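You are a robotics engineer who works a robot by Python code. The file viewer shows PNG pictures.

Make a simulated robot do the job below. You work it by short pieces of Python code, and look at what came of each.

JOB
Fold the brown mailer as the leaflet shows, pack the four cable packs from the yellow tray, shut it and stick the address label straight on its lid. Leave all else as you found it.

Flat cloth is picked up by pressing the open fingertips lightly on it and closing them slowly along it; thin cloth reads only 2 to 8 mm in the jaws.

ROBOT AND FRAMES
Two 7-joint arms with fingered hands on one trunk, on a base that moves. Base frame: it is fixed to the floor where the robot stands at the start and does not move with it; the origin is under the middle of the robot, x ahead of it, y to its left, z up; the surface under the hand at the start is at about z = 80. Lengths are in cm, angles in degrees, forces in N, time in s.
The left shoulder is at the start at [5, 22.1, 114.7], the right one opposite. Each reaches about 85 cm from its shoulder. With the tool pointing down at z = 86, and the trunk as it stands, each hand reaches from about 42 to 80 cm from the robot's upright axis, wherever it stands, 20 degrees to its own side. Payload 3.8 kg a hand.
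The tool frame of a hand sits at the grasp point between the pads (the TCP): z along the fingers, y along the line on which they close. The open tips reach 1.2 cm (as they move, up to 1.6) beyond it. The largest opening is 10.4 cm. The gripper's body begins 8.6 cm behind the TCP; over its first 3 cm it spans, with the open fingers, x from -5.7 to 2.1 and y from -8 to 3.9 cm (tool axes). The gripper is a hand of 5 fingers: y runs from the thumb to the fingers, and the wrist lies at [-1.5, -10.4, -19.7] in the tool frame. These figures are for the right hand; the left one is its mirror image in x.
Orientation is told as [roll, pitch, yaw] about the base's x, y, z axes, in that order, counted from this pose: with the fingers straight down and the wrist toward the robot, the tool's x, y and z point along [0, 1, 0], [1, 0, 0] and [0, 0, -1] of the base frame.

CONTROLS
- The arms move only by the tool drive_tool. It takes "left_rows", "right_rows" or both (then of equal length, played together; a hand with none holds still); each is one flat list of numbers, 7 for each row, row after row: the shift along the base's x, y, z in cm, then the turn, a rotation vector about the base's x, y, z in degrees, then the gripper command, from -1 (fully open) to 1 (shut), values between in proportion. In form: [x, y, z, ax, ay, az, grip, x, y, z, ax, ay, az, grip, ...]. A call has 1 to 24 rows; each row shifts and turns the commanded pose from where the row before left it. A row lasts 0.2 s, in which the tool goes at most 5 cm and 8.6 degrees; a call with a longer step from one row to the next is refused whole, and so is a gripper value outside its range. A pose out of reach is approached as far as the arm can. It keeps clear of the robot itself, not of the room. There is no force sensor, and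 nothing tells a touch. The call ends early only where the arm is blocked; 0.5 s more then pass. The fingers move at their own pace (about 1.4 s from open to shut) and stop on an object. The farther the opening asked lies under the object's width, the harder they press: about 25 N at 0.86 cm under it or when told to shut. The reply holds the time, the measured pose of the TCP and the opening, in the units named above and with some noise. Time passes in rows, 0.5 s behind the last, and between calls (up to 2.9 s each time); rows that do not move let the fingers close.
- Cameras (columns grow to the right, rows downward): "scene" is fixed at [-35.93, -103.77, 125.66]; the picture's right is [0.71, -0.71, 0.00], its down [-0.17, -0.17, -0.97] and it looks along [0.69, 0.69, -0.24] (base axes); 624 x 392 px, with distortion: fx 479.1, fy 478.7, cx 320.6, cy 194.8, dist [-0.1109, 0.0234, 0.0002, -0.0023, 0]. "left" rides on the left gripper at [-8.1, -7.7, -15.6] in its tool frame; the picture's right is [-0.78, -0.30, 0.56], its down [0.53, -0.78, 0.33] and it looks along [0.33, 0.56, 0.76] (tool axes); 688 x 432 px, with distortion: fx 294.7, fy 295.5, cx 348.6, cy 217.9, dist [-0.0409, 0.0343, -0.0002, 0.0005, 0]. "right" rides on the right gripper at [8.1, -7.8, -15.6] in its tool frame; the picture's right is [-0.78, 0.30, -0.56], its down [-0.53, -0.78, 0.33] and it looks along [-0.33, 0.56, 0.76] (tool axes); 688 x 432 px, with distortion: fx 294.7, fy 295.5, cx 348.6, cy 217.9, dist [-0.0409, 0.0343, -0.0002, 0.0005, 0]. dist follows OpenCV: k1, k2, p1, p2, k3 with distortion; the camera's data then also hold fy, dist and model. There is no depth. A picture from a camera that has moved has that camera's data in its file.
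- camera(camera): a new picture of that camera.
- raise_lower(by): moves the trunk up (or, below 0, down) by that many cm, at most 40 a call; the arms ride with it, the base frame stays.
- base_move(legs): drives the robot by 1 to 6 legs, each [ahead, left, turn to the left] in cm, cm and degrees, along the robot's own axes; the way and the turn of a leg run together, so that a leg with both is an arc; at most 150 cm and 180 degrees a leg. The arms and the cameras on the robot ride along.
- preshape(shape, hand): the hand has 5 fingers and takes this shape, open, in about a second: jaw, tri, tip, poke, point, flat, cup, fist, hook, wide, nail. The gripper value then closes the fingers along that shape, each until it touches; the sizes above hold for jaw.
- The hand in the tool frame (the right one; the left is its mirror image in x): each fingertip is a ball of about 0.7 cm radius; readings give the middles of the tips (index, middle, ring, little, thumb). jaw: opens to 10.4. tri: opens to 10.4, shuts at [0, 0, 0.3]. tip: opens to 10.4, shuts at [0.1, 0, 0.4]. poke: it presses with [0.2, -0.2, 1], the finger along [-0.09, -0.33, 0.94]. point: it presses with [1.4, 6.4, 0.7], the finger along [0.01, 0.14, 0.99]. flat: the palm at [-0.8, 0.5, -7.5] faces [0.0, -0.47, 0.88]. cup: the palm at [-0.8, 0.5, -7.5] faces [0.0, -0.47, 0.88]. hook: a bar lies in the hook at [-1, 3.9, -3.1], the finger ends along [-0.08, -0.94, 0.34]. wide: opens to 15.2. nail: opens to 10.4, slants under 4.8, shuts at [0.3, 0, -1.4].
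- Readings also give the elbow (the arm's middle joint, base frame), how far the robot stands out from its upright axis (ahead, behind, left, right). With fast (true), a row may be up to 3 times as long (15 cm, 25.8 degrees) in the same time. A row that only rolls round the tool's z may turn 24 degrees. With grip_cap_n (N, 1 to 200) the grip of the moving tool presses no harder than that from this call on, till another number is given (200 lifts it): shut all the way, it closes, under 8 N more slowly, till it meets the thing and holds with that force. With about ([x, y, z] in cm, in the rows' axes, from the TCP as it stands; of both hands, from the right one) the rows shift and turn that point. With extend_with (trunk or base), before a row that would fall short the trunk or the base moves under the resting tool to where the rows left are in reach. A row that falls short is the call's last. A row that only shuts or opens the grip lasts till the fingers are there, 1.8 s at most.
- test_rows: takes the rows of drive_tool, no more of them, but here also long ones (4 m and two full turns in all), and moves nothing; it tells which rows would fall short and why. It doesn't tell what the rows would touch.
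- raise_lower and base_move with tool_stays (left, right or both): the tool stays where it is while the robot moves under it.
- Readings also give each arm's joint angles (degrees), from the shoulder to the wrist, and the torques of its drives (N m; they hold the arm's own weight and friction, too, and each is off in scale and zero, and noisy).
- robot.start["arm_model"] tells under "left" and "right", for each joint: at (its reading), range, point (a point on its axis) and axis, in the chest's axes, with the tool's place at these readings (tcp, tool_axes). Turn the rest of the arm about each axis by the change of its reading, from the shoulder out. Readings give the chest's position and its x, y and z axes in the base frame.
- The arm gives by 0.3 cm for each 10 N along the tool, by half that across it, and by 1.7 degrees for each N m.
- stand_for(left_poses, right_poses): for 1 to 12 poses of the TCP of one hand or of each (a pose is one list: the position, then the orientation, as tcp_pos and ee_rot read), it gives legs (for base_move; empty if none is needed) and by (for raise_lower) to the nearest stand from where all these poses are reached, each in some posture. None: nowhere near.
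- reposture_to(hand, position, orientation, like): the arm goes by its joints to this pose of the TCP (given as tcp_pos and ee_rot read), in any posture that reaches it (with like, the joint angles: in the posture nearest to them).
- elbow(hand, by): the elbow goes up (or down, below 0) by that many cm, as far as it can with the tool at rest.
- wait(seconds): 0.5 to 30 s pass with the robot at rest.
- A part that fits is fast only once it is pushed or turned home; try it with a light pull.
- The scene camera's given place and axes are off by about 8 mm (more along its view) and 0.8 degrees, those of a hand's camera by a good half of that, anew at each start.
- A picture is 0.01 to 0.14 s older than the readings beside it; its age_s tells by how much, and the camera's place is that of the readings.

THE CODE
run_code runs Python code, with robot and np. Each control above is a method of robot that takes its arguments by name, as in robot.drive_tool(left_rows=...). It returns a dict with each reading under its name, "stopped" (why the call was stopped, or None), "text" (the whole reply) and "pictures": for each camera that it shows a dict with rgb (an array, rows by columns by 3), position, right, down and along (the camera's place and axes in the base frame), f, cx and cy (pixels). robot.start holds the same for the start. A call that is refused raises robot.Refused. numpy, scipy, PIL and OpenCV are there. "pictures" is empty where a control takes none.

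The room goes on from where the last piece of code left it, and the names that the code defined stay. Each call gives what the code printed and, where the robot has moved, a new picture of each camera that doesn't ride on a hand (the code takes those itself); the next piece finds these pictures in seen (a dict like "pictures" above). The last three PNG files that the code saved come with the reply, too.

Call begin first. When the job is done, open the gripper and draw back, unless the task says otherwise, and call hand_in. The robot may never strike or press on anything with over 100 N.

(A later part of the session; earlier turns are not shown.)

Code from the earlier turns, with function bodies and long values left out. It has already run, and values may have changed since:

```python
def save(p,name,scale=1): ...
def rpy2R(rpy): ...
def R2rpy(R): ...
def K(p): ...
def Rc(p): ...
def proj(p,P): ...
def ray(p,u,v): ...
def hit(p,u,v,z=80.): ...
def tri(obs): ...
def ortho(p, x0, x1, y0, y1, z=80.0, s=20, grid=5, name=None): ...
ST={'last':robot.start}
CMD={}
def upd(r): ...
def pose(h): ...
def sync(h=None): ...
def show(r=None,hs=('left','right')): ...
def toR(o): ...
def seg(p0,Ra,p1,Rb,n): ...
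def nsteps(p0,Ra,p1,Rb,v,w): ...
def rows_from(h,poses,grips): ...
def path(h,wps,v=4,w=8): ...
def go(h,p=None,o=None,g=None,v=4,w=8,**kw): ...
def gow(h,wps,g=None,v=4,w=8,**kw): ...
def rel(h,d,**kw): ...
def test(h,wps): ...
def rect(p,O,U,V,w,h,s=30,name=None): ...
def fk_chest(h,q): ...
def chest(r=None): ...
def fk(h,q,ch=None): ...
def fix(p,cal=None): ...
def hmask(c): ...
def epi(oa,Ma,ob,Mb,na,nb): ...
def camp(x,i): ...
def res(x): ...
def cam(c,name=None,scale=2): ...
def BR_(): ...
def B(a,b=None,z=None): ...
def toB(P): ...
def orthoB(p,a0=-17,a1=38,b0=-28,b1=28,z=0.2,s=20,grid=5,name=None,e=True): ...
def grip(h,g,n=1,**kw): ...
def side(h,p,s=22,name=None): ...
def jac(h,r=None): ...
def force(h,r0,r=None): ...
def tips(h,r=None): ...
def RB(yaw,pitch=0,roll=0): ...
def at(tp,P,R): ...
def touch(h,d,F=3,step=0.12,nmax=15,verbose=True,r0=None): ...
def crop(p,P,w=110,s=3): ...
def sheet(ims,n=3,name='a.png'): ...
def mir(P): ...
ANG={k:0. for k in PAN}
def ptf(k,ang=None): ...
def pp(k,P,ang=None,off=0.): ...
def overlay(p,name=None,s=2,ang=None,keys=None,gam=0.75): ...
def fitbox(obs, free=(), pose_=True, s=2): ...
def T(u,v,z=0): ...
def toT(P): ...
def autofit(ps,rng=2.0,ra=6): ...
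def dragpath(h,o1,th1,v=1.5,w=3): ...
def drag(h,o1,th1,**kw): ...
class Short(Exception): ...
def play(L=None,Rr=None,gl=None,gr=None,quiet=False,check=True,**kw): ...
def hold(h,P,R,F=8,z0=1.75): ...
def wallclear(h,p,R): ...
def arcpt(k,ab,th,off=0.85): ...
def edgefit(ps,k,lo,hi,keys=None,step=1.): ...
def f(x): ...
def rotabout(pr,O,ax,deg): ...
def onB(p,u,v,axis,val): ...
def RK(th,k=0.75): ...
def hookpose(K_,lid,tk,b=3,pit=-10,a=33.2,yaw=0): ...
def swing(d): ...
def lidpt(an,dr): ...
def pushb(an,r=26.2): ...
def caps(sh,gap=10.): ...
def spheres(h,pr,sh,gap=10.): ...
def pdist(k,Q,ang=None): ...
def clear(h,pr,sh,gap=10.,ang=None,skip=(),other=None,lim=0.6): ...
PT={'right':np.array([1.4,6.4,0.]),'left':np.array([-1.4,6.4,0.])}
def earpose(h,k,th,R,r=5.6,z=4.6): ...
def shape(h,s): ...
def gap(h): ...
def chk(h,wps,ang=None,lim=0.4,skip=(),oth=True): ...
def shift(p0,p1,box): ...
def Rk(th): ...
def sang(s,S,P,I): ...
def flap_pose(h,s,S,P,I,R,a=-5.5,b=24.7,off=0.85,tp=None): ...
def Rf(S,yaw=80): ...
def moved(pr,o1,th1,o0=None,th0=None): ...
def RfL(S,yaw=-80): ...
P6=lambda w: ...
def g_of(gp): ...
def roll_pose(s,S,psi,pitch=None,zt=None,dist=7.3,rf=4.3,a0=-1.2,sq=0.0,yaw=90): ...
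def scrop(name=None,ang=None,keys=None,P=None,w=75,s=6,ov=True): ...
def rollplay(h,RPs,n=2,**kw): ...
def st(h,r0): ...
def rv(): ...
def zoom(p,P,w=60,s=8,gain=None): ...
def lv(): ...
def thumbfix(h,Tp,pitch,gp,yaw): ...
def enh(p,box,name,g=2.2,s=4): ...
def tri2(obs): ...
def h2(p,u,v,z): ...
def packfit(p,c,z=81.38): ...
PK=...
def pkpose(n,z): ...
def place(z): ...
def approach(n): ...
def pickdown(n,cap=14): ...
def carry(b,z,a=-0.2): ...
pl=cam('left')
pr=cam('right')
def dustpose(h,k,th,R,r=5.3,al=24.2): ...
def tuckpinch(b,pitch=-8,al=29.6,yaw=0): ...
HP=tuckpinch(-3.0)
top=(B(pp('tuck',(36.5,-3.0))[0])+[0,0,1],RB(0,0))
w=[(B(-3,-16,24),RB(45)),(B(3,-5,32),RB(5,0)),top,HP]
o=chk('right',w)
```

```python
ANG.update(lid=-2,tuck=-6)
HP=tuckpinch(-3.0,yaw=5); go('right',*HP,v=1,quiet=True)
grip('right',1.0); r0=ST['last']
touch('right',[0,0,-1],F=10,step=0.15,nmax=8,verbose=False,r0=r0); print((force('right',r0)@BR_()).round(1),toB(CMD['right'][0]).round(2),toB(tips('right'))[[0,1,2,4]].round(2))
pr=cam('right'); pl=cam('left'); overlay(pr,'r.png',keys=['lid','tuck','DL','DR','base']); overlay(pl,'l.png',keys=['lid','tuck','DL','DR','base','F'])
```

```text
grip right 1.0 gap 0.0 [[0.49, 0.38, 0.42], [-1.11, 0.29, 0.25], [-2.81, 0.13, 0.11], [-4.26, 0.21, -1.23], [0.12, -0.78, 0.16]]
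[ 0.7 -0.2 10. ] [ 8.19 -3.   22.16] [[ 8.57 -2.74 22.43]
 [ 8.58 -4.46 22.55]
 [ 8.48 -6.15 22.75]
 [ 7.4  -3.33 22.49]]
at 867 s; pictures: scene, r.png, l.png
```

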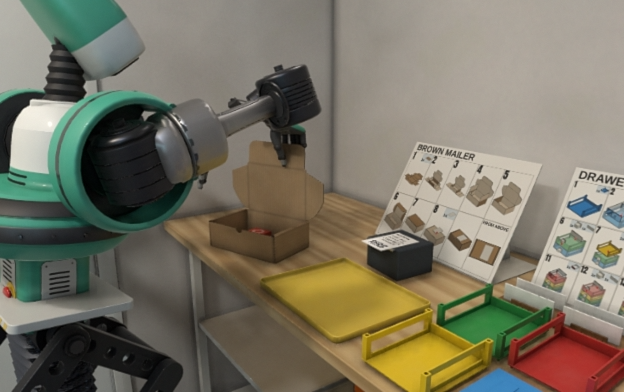

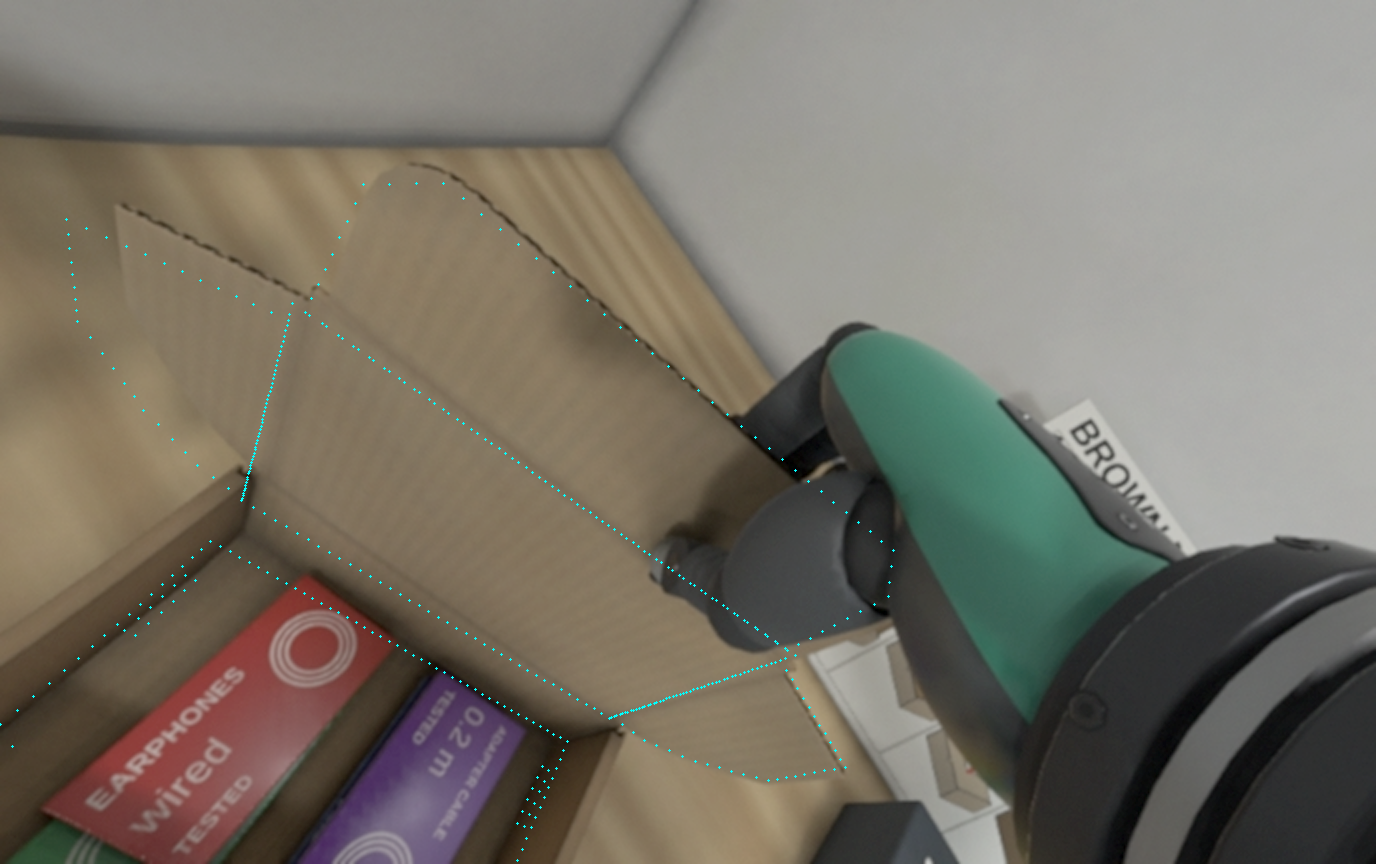

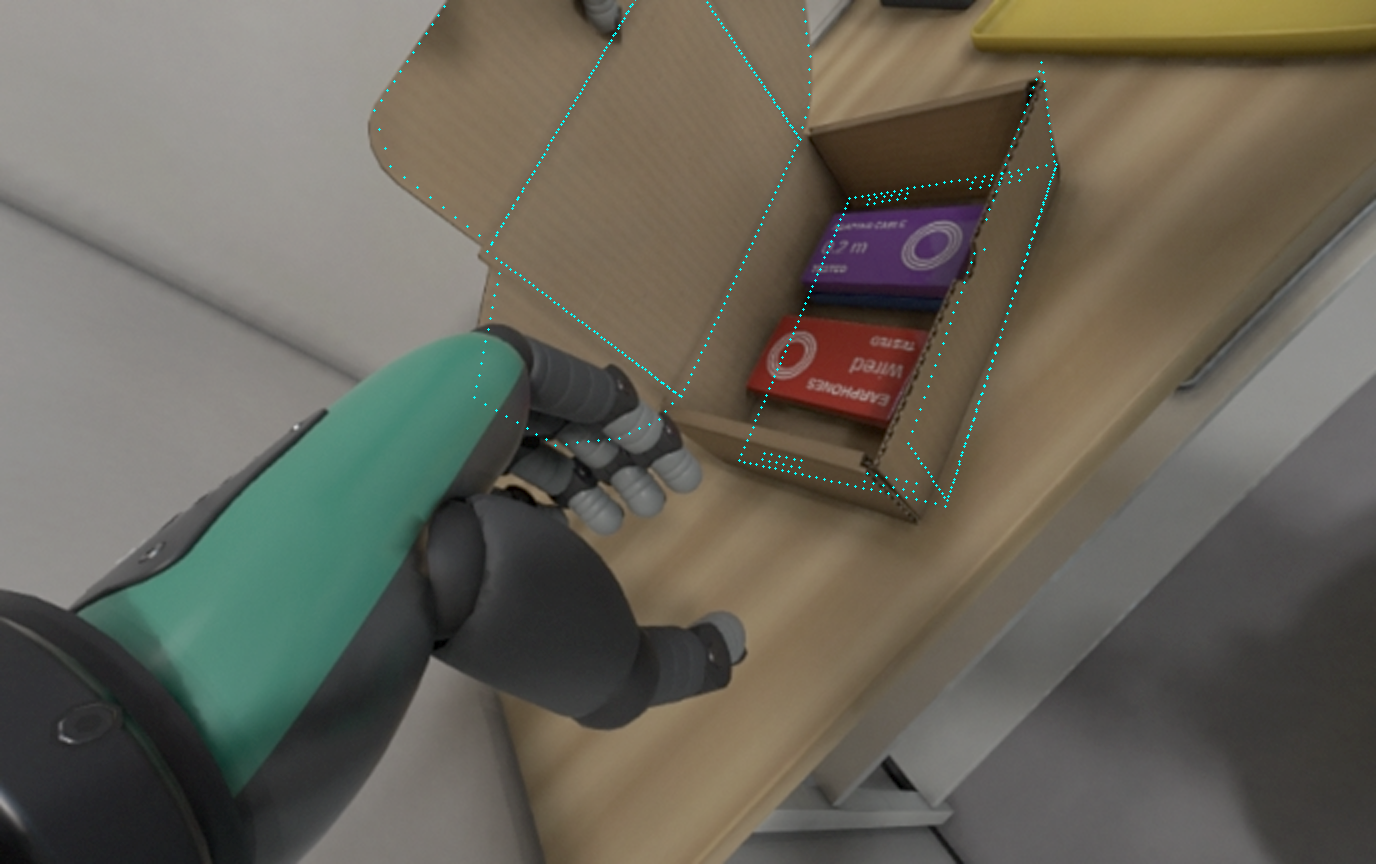

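```python
fitbox([(pl,'F',(-14.3,-11),1037,83),(pl,'base',(-7.35,11.4),917,520),(pl,'F',(-14.3,11),878,462),(pl,'K',(14.2,-11),811,131),(pl,'lid',(28.1,10.2),480,257),(pl,'base',(-7.35,-11.4),1057,178),
 (pr,'DL',(25.3,16.4),116,205),(pr,'lid',(28.1,10.2),316,286),(pr,'K',(14.2,11),243,472),(pr,'K',(14.2,-11),621,731),(pr,'DR',(25.3,-16.4),843,771)],free=('F','K','lid','DL','DR'))
shape('left','point')
R=RB(-52,0); st0=dustpose('left','DL',ANG['DL']-14,R); Bb=BR_()
w=[(st0[0]+Bb@[-6,4,3],R),(st0[0]+Bb@[0,3.2,1],R),st0]
o=chk('left',w); print(test('left',w+[dustpose('left','DL',t,R) for t in (30,60,90,130)]).split('\n')[0])
if min(o.values(),default=1)>0: gow('left',w,v=3); print(toT(np.array(ST['last']['left_elbow'])).round(1))
overlay(cam('right'),'r.png',keys=['lid','tuck','DL','DR','base']); overlay(cam('left'),'l.png',keys=['lid','tuck','DL','DR','base','F'])
```

```text
box [38.17 -3.74 80.  ] 11.9 {'F': np.float64(84.7), 'K': np.float64(91.6), 'lid': np.float64(-4.4), 'DL': np.float64(-0.1), 'DR': np.float64(5.8)} res [ 1.7 -2.9 -0.7 -0.2 -1.9 -1.2 -1.5 -0.5 -1.2 -2.1  0.  -1.4 -0.5 -1.9
 -0.2  0.2 -0.4 -0.1 -2.1 -0.   0.2  0. ]
  clear left {'WALL/j6': 2.1}
every row is in reach
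t 871.4 stopped None
  left [40.33, 18.37, 97.05] [0.1, 0.4, -40.4] gap 0.0 err [-0.07  0.14 -0.03] q [62.4, 44.5, -23.7, 75.4, 73.9, -87.0, -34.2] elb [3.7, 24.43, 104.02]
[-23.5  21.1  24. ]
at 871 s; pictures: scene, r.png, l.png
```

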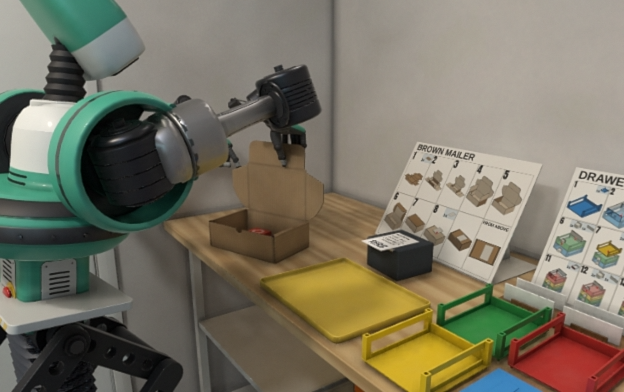

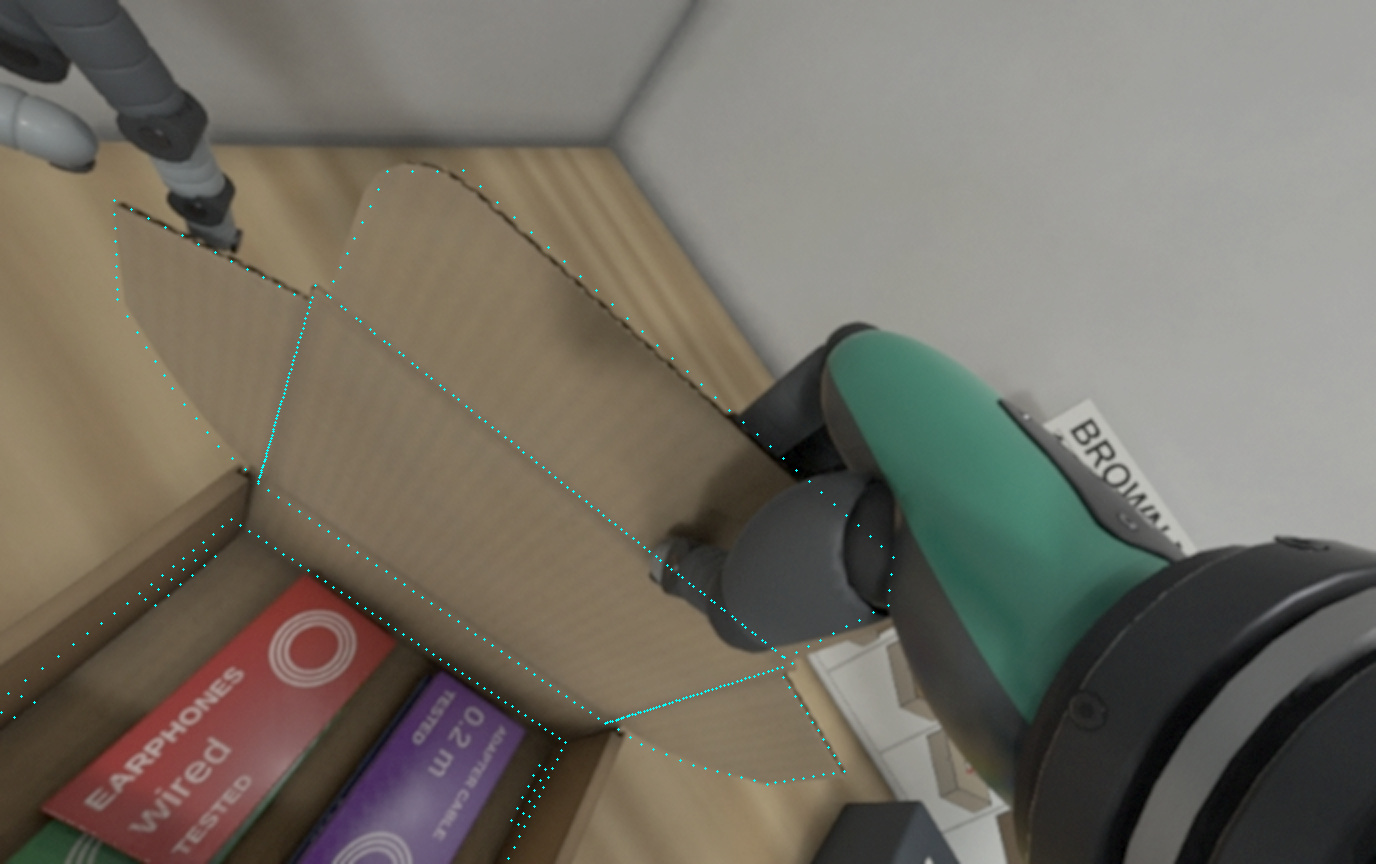

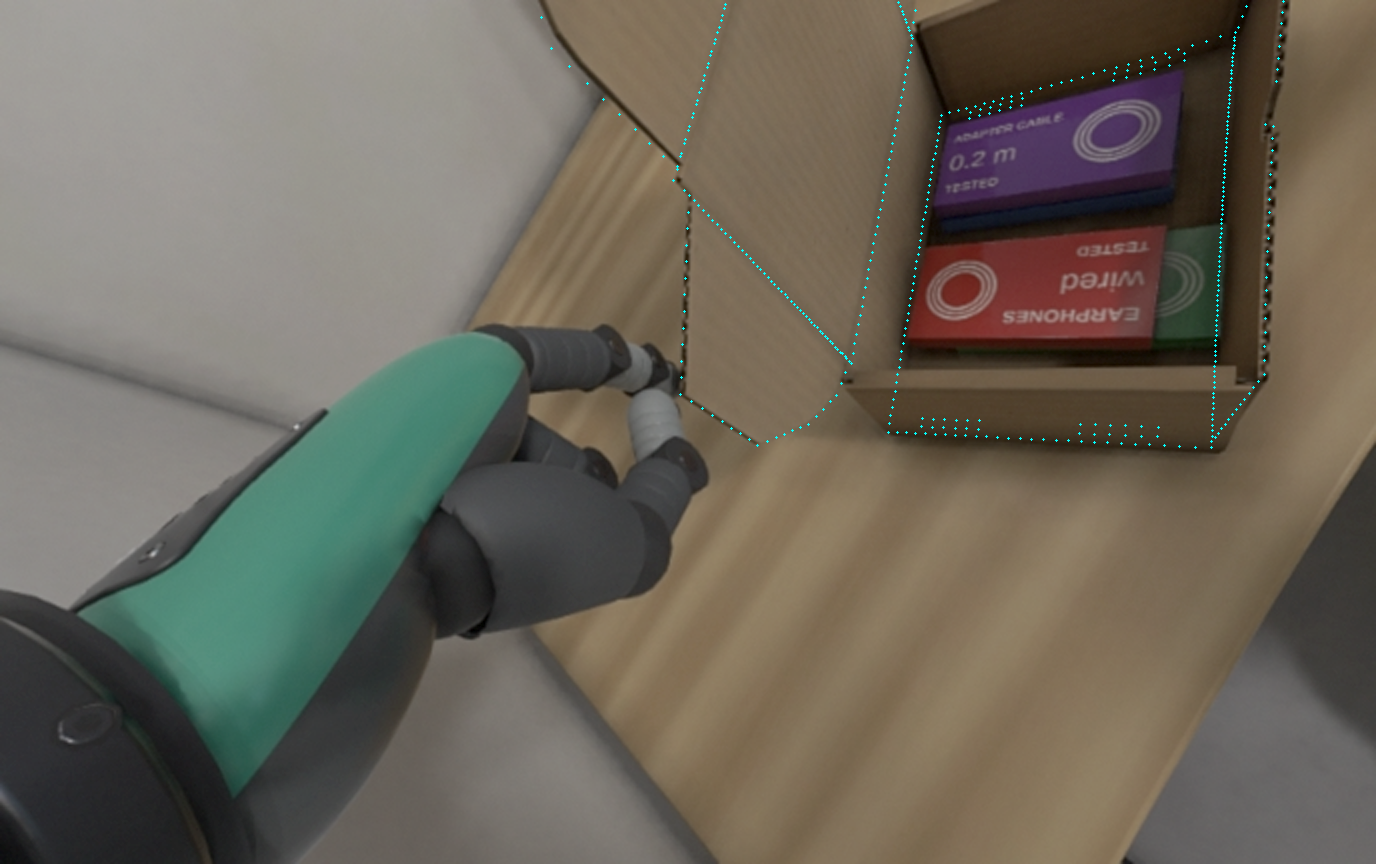

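```python
pl=cam('left')
print('green',toB(h2(pl,1222,226,81.3)).round(2),toB(h2(pl,1219,342,81.3)).round(2),'red',[toB(h2(pl,u,v,82.35)).round(2) for u,v in ((1166,227),(1153,339),(909,338),(925,247))],'purple',[toB(h2(pl,u,v,82.35)).round(2) for u,v in ((1183,73),(1172,172),(934,206),(948,124))])
gow('left',[dustpose('left','DL',t,R) for t in range(0,61,10)],v=1.3)
a=dict(ANG); a['DL']=60
overlay(cam('right'),'r.png',ang=a,keys=['lid','tuck','DL','DR','base']); overlay(cam('left'),'l.png',ang=a,keys=['lid','tuck','DL','DR','base','F'])
```

```text
green [-7.1   0.95  1.3 ] [-7.18  6.82  1.3 ] red [array([-5.1 ,  1.32,  2.35]), array([-4.9 ,  7.07,  2.35]), array([6.03, 6.47, 2.35]), array([5.97, 0.61, 2.35])] purple [array([-5.28, -7.43,  2.35]), array([-5.17, -1.69,  2.35]), array([ 5.84, -2.18,  2.35]), array([ 5.8 , -8.13,  2.35])]
t 873.5 stopped None
  left [34.5, 15.49, 97.45] [0.2, 0.4, -40.0] gap 9.61 err [-0.08  0.06  0.06] q [50.1, 52.1, -18.0, 95.4, 77.5, -86.3, -23.7] elb [-1.37, 27.17, 102.38]
at 873 s; pictures: scene, r.png, l.png
```

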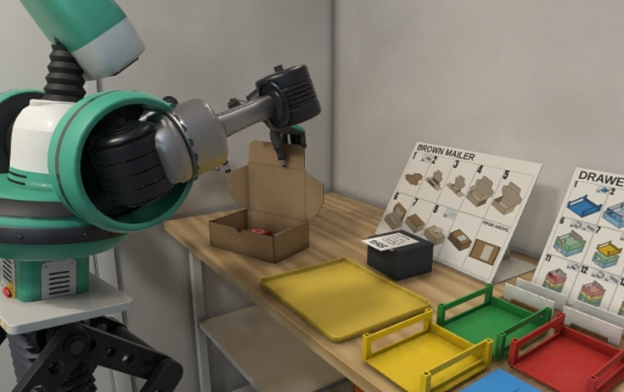

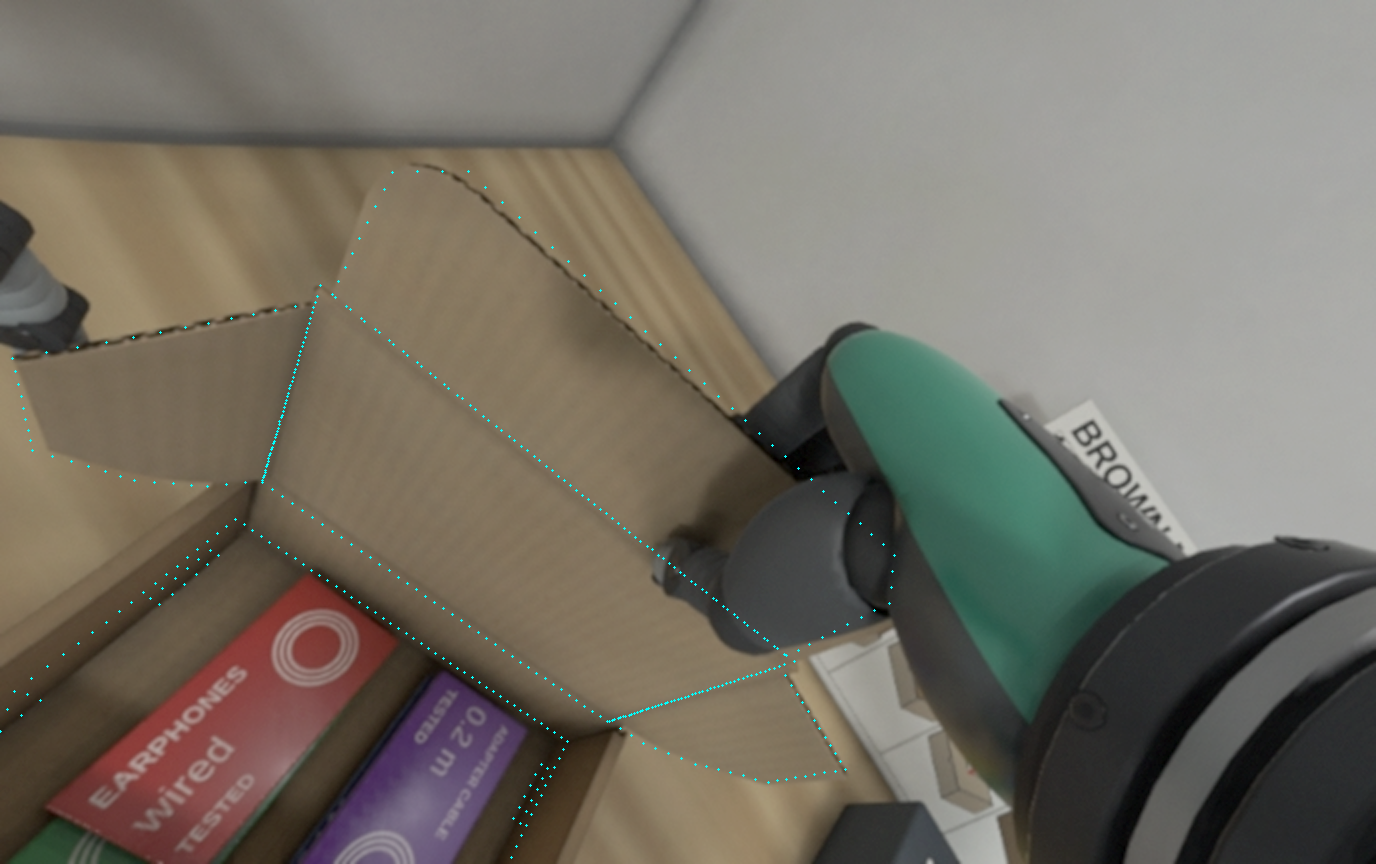

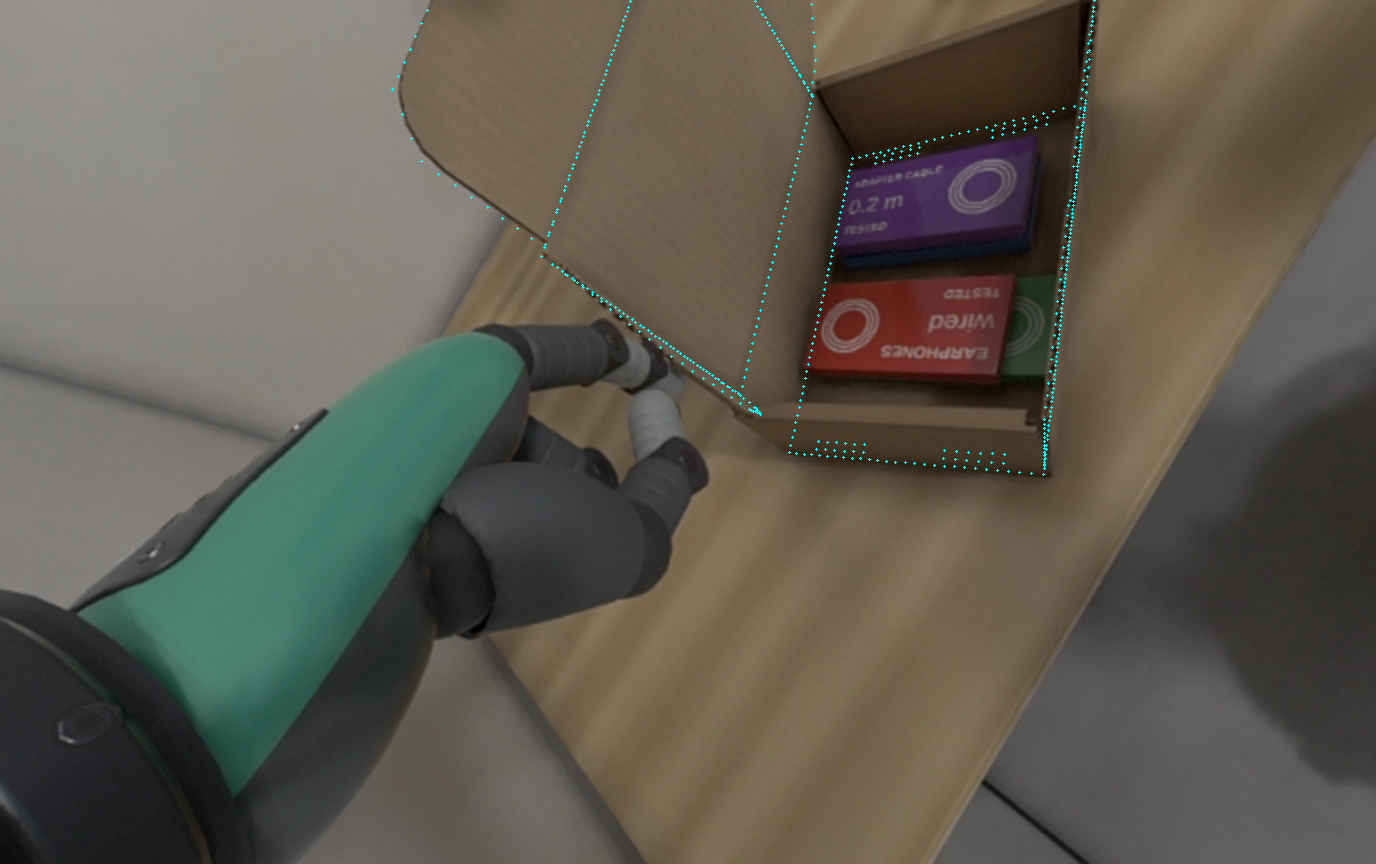

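```python
gow('left',[dustpose('left','DL',t,R) for t in (70,80,90,100,110,120,131)],v=1.3)
a=dict(ANG); a['DL']=130
overlay(cam('right'),'a.png',ang=a,keys=['lid','DL','base'])
gow('left',[dustpose('left','DL',t,R) for t in (120,108,95,80,68)],v=1.5)
ANG['DL']=93
pr=cam('right'); pl=cam('left'); overlay(pr,'r.png',keys=['lid','DL','base']); overlay(pl,'l.png',keys=['lid','DL','base','F'])
```

```text
t 875.4 stopped None
  left [35.31, 9.53, 97.4] [0.1, 0.6, -40.3] gap 9.61 err [-0.17  0.27 -0.01] q [53.2, 46.7, -23.0, 99.0, 72.6, -86.3, -16.3] elb [1.13, 25.16, 101.13]
t 877.5 stopped None
  left [34.24, 14.82, 97.26] [0.2, 0.4, -40.4] gap 9.61 err [-0.04  0.08 -0.15] q [49.5, 52.1, -17.9, 96.7, 77.5, -86.3, -23.0] elb [-1.46, 27.04, 102.03]
at 878 s; pictures: scene, a.png, r.png, l.png
```

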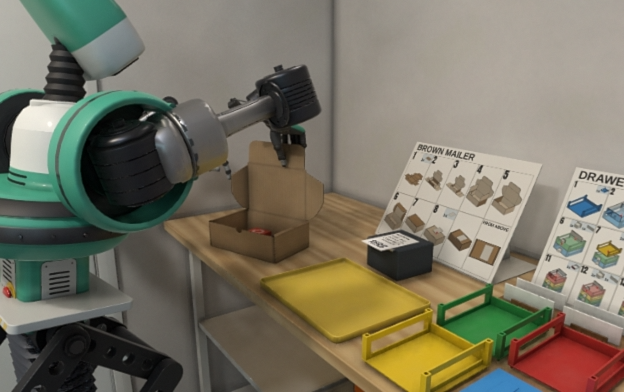

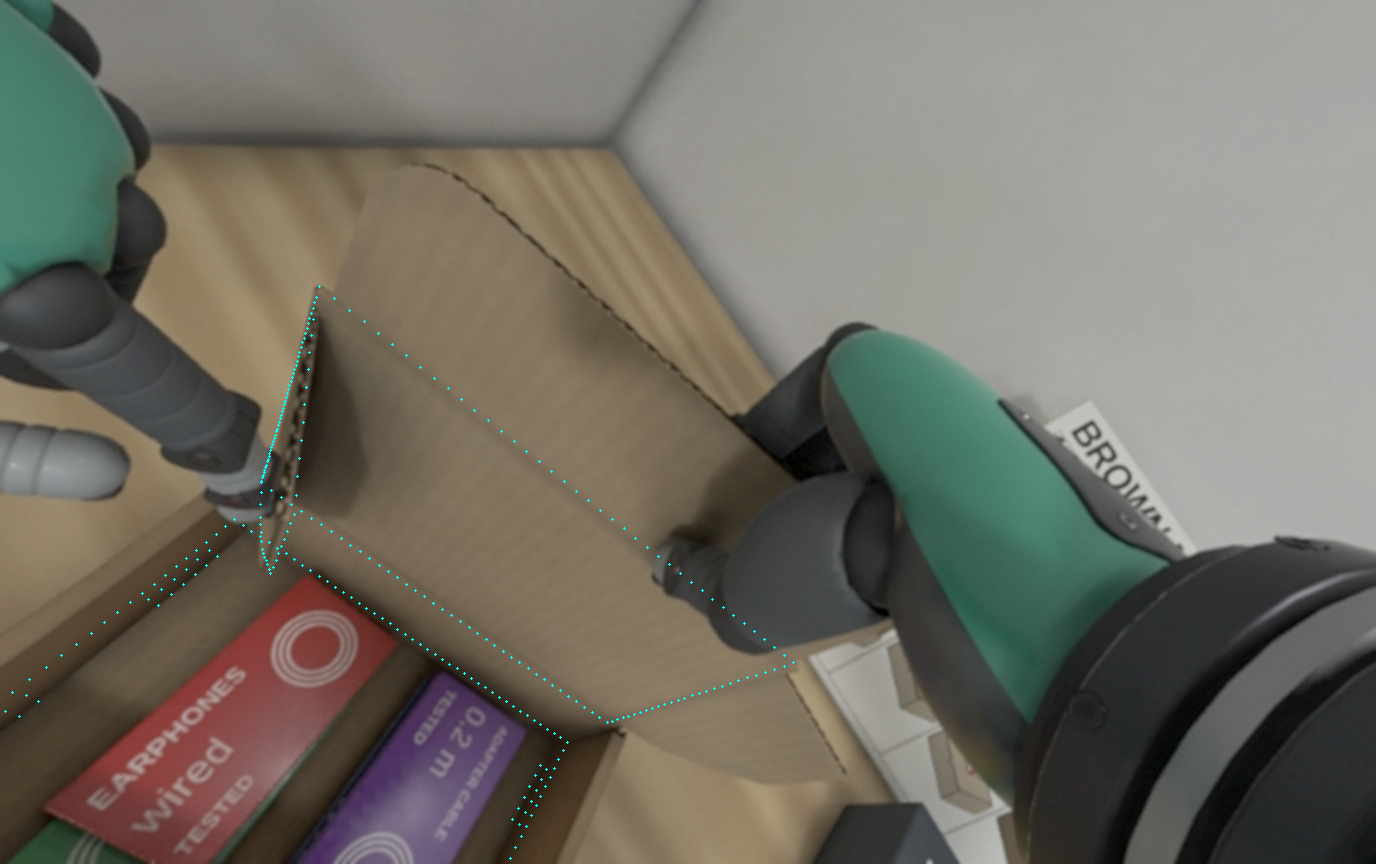

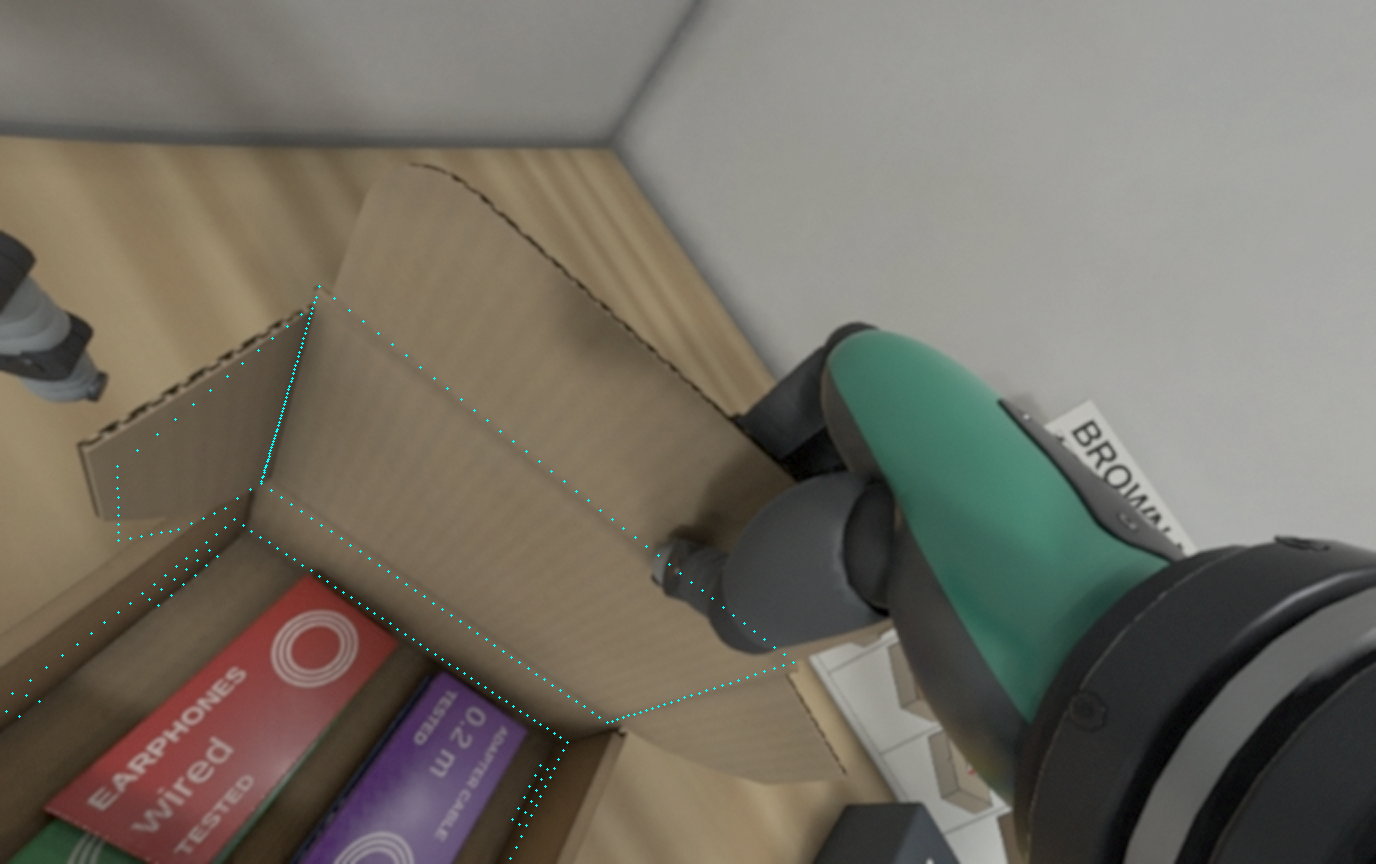

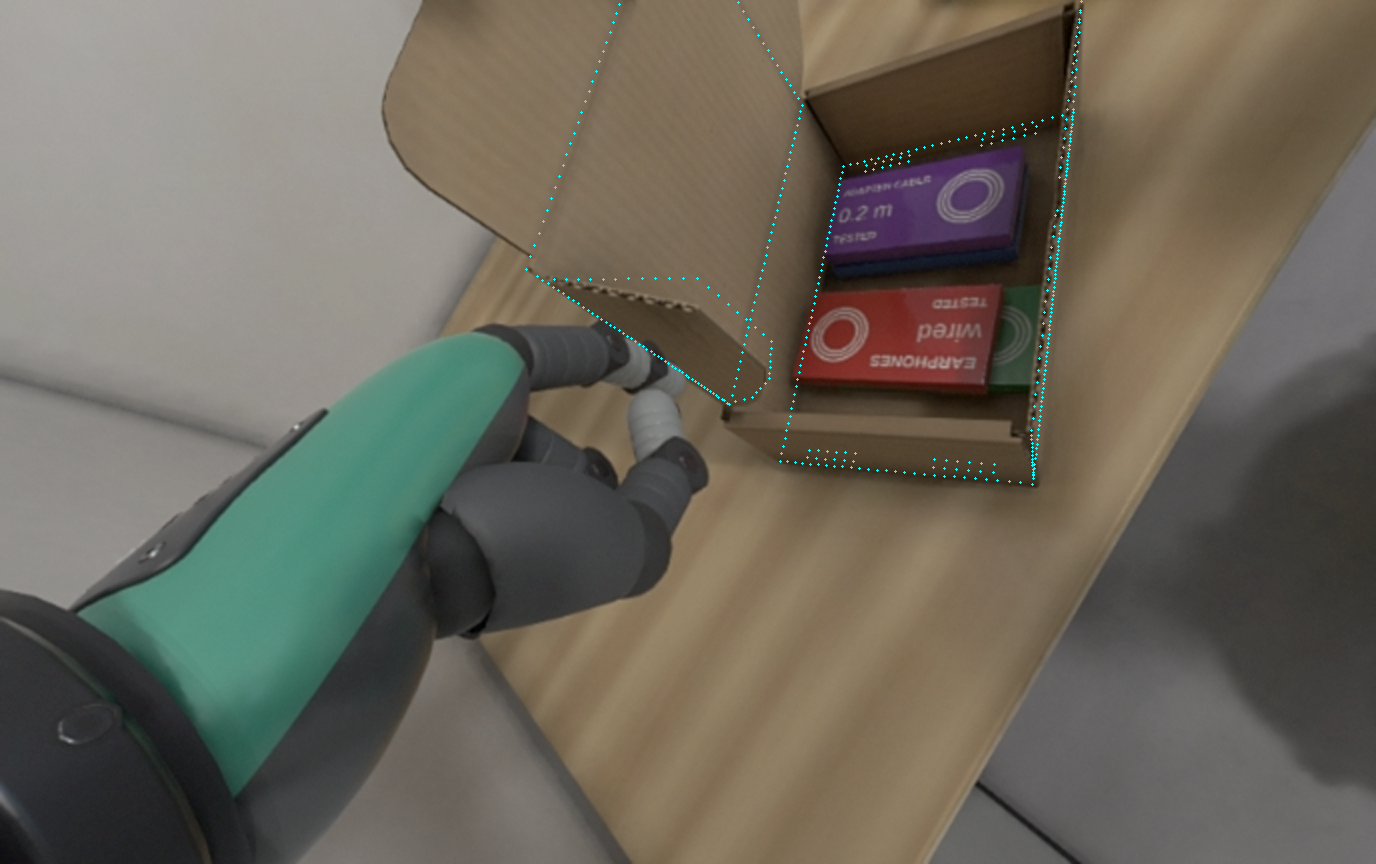

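```python
for t in (131,138,144):
    a=dict(ANG); a['DL']=t; print(t,clear('left',dustpose('left','DL',t,R),'point',10,a,other=(CMD['right'],'jaw',0.3),lim=0.8))
gow('left',[dustpose('left','DL',t,R) for t in (80,95,110,122,133,143)],v=1.3)
a=dict(ANG); a['DL']=140
overlay(cam('right'),'a.png',ang=a,keys=['lid','DL','base'])
gow('left',[dustpose('left','DL',t,R) for t in (130,118,105,92,78)],v=1.5)
pr=cam('right'); pl=cam('left'); overlay(pr,'r.png',keys=['lid','DL','base']); overlay(pl,'l.png',keys=['lid','DL','base','F'])
```

```text
131 {'idx/DL': -0.1}
138 {'idx/DL': -0.1}
144 {'idx/DL': -0.1}
t 879.6 stopped None
  left [36.32, 8.7, 97.23] [0.1, 0.4, -40.4] gap 9.61 err [-0.01  0.17 -0.14] q [54.6, 45.0, -24.2, 97.5, 71.4, -86.2, -16.2] elb [1.77, 24.79, 101.42]
t 881.1 stopped None
  left [34.09, 14.01, 97.48] [0.2, 0.4, -40.4] gap 0.0 err [0.04 0.18 0.05] q [49.4, 51.8, -18.0, 98.0, 77.1, -86.3, -21.7] elb [-1.42, 26.46, 101.92]
at 881 s; pictures: scene, a.png, r.png, l.png
```

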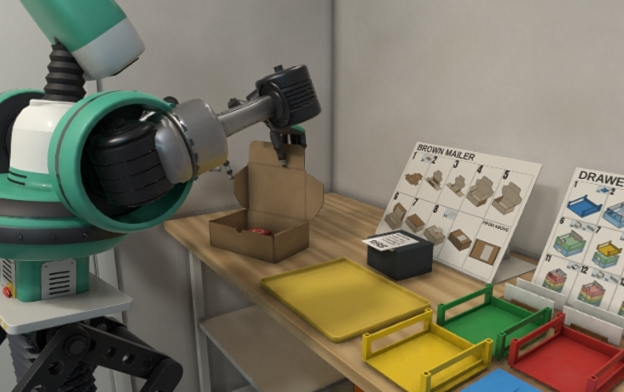

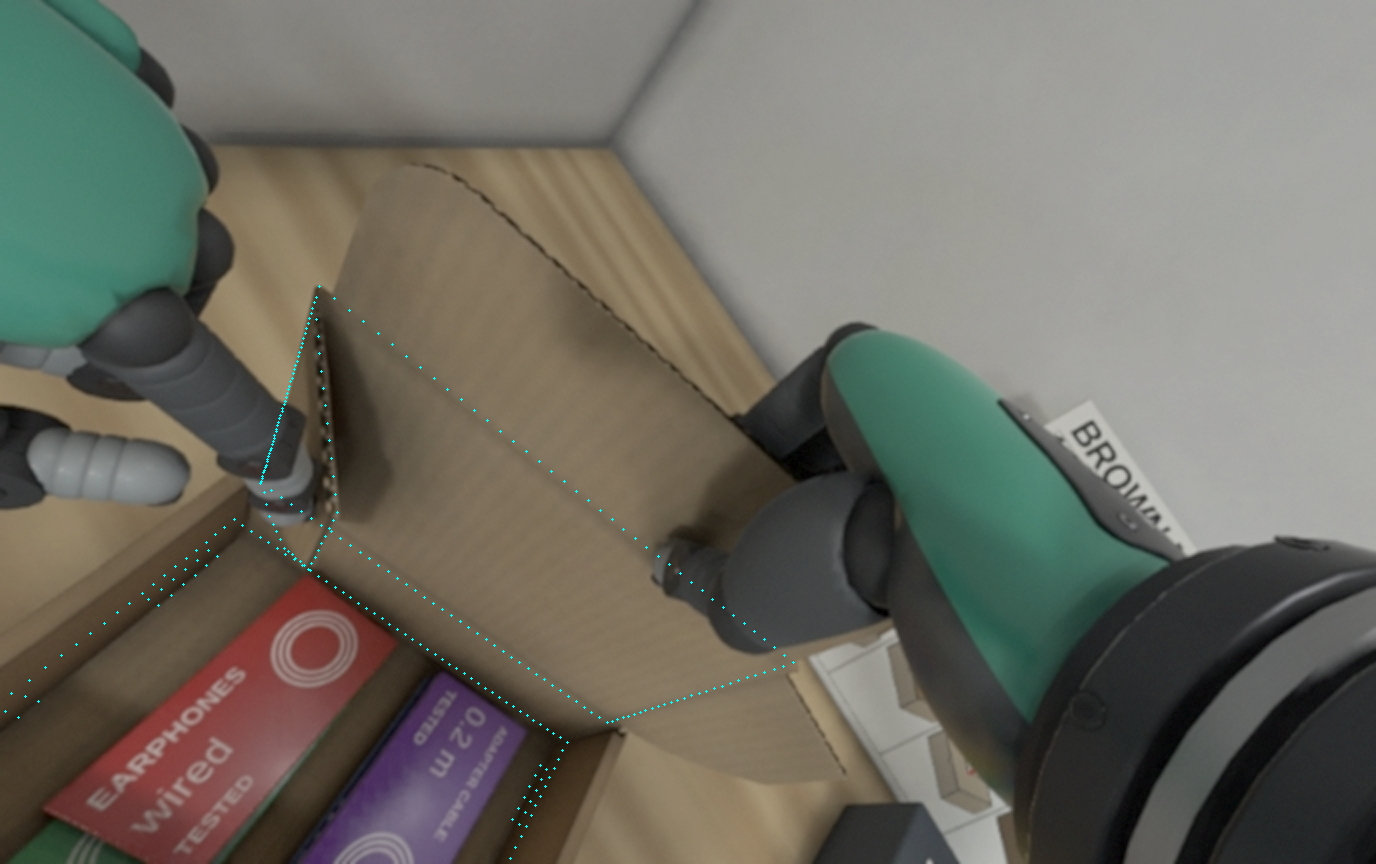

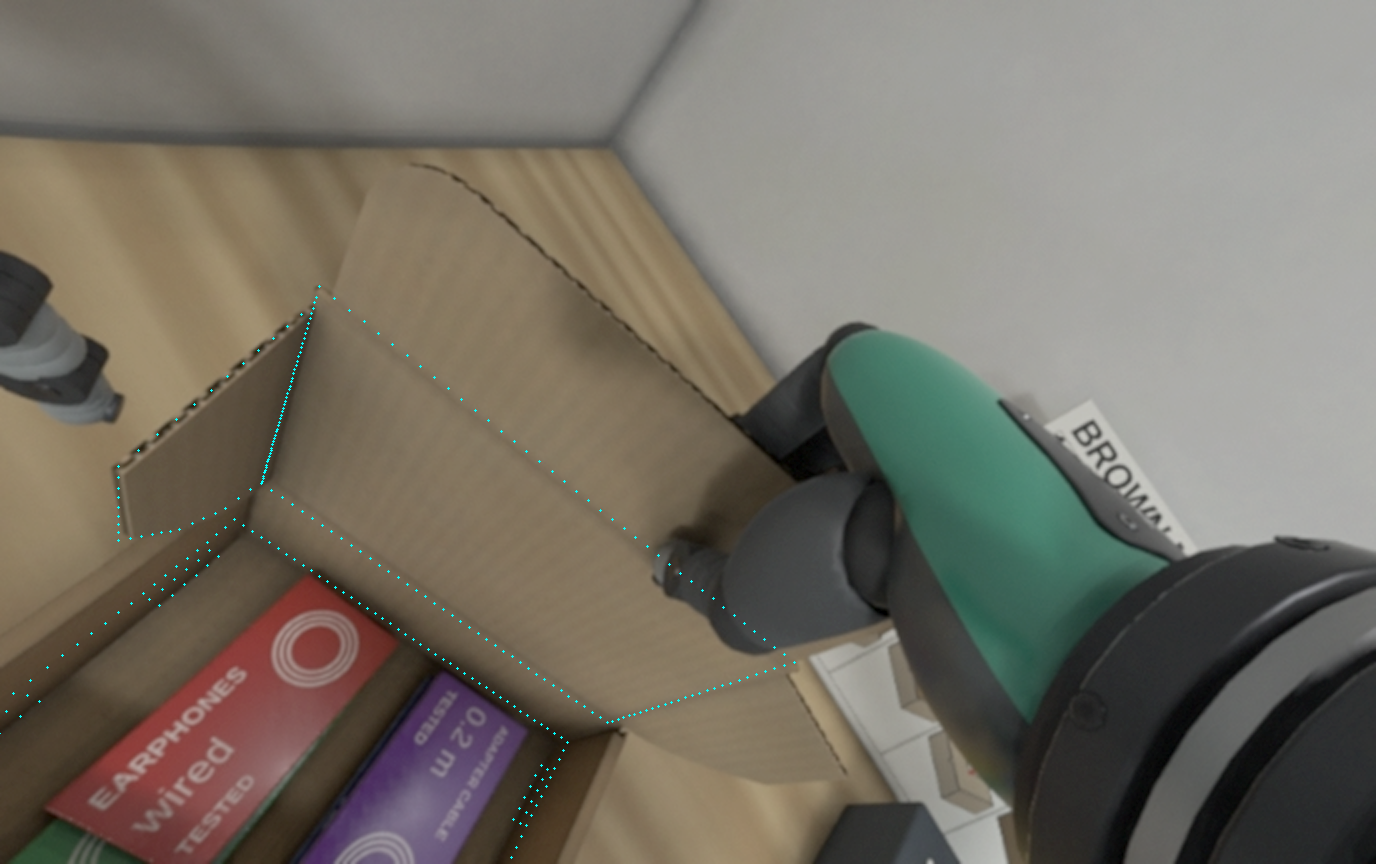

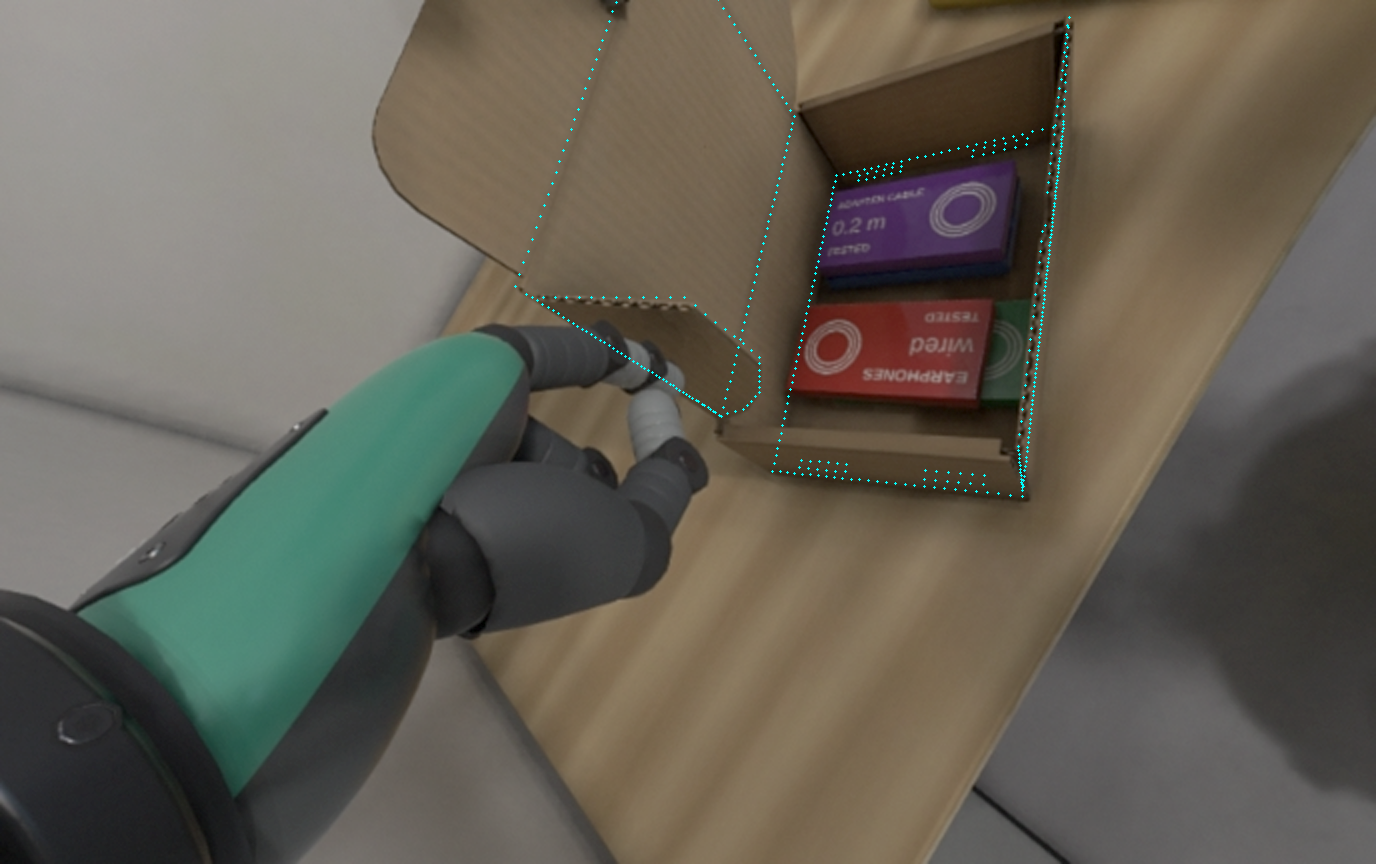

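```python
gow('left',[dustpose('left','DL',t,R) for t in (92,110,125,137,146)],v=1.5,quiet=True)
gow('left',[dustpose('left','DL',t,R) for t in (130,118,105,92,75)],v=1.5,quiet=True)
ANG['DL']=94
for yaw in (-60,-75,-90):
  for pit,rol in ((0,0),(10,0),(20,0),(10,10),(10,-10),(0,-12),(0,12)):
    Rr_=RB(yaw,pit,rol); pr_=(at(PT['left'],B(-6.1,3.2,2.0),Rr_),Rr_)
    c=clear('left',pr_,'point',10,other=(CMD['right'],'jaw',0.3),lim=0.3)
    print(yaw,pit,rol,c)
overlay(cam('left'),'l.png',keys=['lid','DL','base','F'])
```

```text
-60 0 0 {'curl/F': -0.6, 'idx/F': 0.2, 'thumb/F': -0.5, 'curl/eFL': -0.8, 'curl/SL': -0.9, 'curl/PL': -0.6, 'curl/IL': -0.9}
-60 10 0 {'curl/F': -0.0, 'thumb/F': -0.8, 'curl/eFL': -0.7, 'curl/SL': -0.5, 'curl/PL': -0.9, 'curl/IL': -0.9}
-60 20 0 {'thumb/F': -0.8, 'curl/eFL': 0.1, 'curl/PL': -0.3, 'curl/IL': -0.3}
-60 10 10 {'curl/F': -0.5, 'idx/F': -0.1, 'thumb/F': -0.4, 'curl/eFL': -0.1, 'curl/SL': 0.1, 'curl/PL': -0.6, 'curl/IL': -0.6}
-60 10 -10 {'thumb/F': -0.8, 'curl/eFL': -0.9, 'curl/SL': -0.9, 'curl/PL': -0.8, 'curl/IL': -0.9}
-60 0 -12 {'curl/F': 0.1, 'thumb/F': -0.9, 'curl/eFL': -1.0, 'thumb/eFL': -0.4, 'palm/SL': 0.3, 'curl/SL': -0.8, 'thumb/SL': 0.2, 'palm/PL': -0.1, 'curl/PL': -0.5, 'thumb/PL': 0.2, 'palm/IL': -0.1, 'curl/IL': -0.8, 'thumb/IL': 0.2}
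-60 0 12 {'curl/F': -0.9, 'idx/F': -0.8, 'thumb/F': -0.0, 'curl/eFL': -0.9, 'curl/SL': -0.7, 'curl/PL': -0.9, 'curl/IL': -0.7}
-75 0 0 {'thumb/F': -1.5, 'curl/eFL': -0.7, 'thumb/eFL': -0.7, 'curl/SL': -0.9, 'thumb/SL': -0.4, 'curl/PL': -0.6, 'thumb/PL': -0.5, 'curl/IL': -1.0, 'thumb/IL': -0.5}
-75 10 0 {'thumb/F': -0.9, 'curl/eFL': 0.2, 'curl/SL': 0.3, 'curl/PL': -0.4, 'curl/IL': -0.4}
-75 20 0 {'thumb/F': -0.7}
-75 10 10 {'idx/F': 0.0, 'thumb/F': -0.9, 'curl/PL': 0.1, 'curl/IL': 0.1}
-75 10 -10 {'thumb/F': -0.5, 'curl/eFL': -0.3, 'curl/SL': -0.4, 'curl/PL': -0.6, 'thumb/PL': -0.1, 'curl/IL': -0.8, 'thumb/IL': -0.1}
-75 0 -12 {'thumb/F': -0.7, 'curl/eFL': -0.9, 'thumb/eFL': -1.0, 'curl/SL': -0.7, 'thumb/SL': -0.9, 'curl/PL': -0.5, 'thumb/PL': -1.4, 'curl/IL': -0.8, 'thumb/IL': -1.4}
-75 0 12 {'idx/F': -0.4, 'thumb/F': -0.7, 'curl/eFL': -0.5, 'thumb/eFL': 0.0, 'curl/SL': -0.3, 'curl/PL': -0.9, 'curl/IL': -0.8}
-90 0 0 {'thumb/F': -0.1, 'curl/eFL': -0.1, 'thumb/eFL': -0.8, 'curl/SL': 0.1, 'thumb/SL': -0.8, 'curl/PL': -0.5, 'thumb/PL': -1.2, 'curl/IL': -0.5, 'thumb/IL': -1.2}
-90 10 0 {'thumb/F': -0.0, 'thumb/PL': 0.0, 'thumb/IL': 0.0, 'palm/DL': -0.1}
-90 20 0 {'thumb/F': 0.1, 'palm/DL': 0.1}
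-90 10 10 {'idx/F': 0.2, 'thumb/F': -0.4, 'thumb/PL': -0.0, 'thumb/IL': -0.0}
-90 10 -10 {'thumb/PL': -0.1, 'thumb/IL': -0.1, 'palm/DL': -1.4}
-90 0 -12 {'curl/eFL': -0.2, 'thumb/eFL': -0.9, 'curl/eKL': -0.0, 'curl/SL': 0.0, 'thumb/SL': -0.8, 'curl/PL': -0.4, 'thumb/PL': -1.4, 'curl/IL': -0.6, 'thumb/IL': -1.4, 'palm/DL': -0.4}
-90 0 12 {'idx/F': -0.0, 'thumb/F': -0.8, 'curl/eFL': 0.1, 'thumb/eFL': -0.9, 'curl/SL': 0.2, 'thumb/SL': -0.8, 'curl/PL': -0.3, 'thumb/PL': -1.2, 'curl/IL': -0.3, 'thumb/IL': -1.2}
at 884 s; pictures: scene, l.png
```

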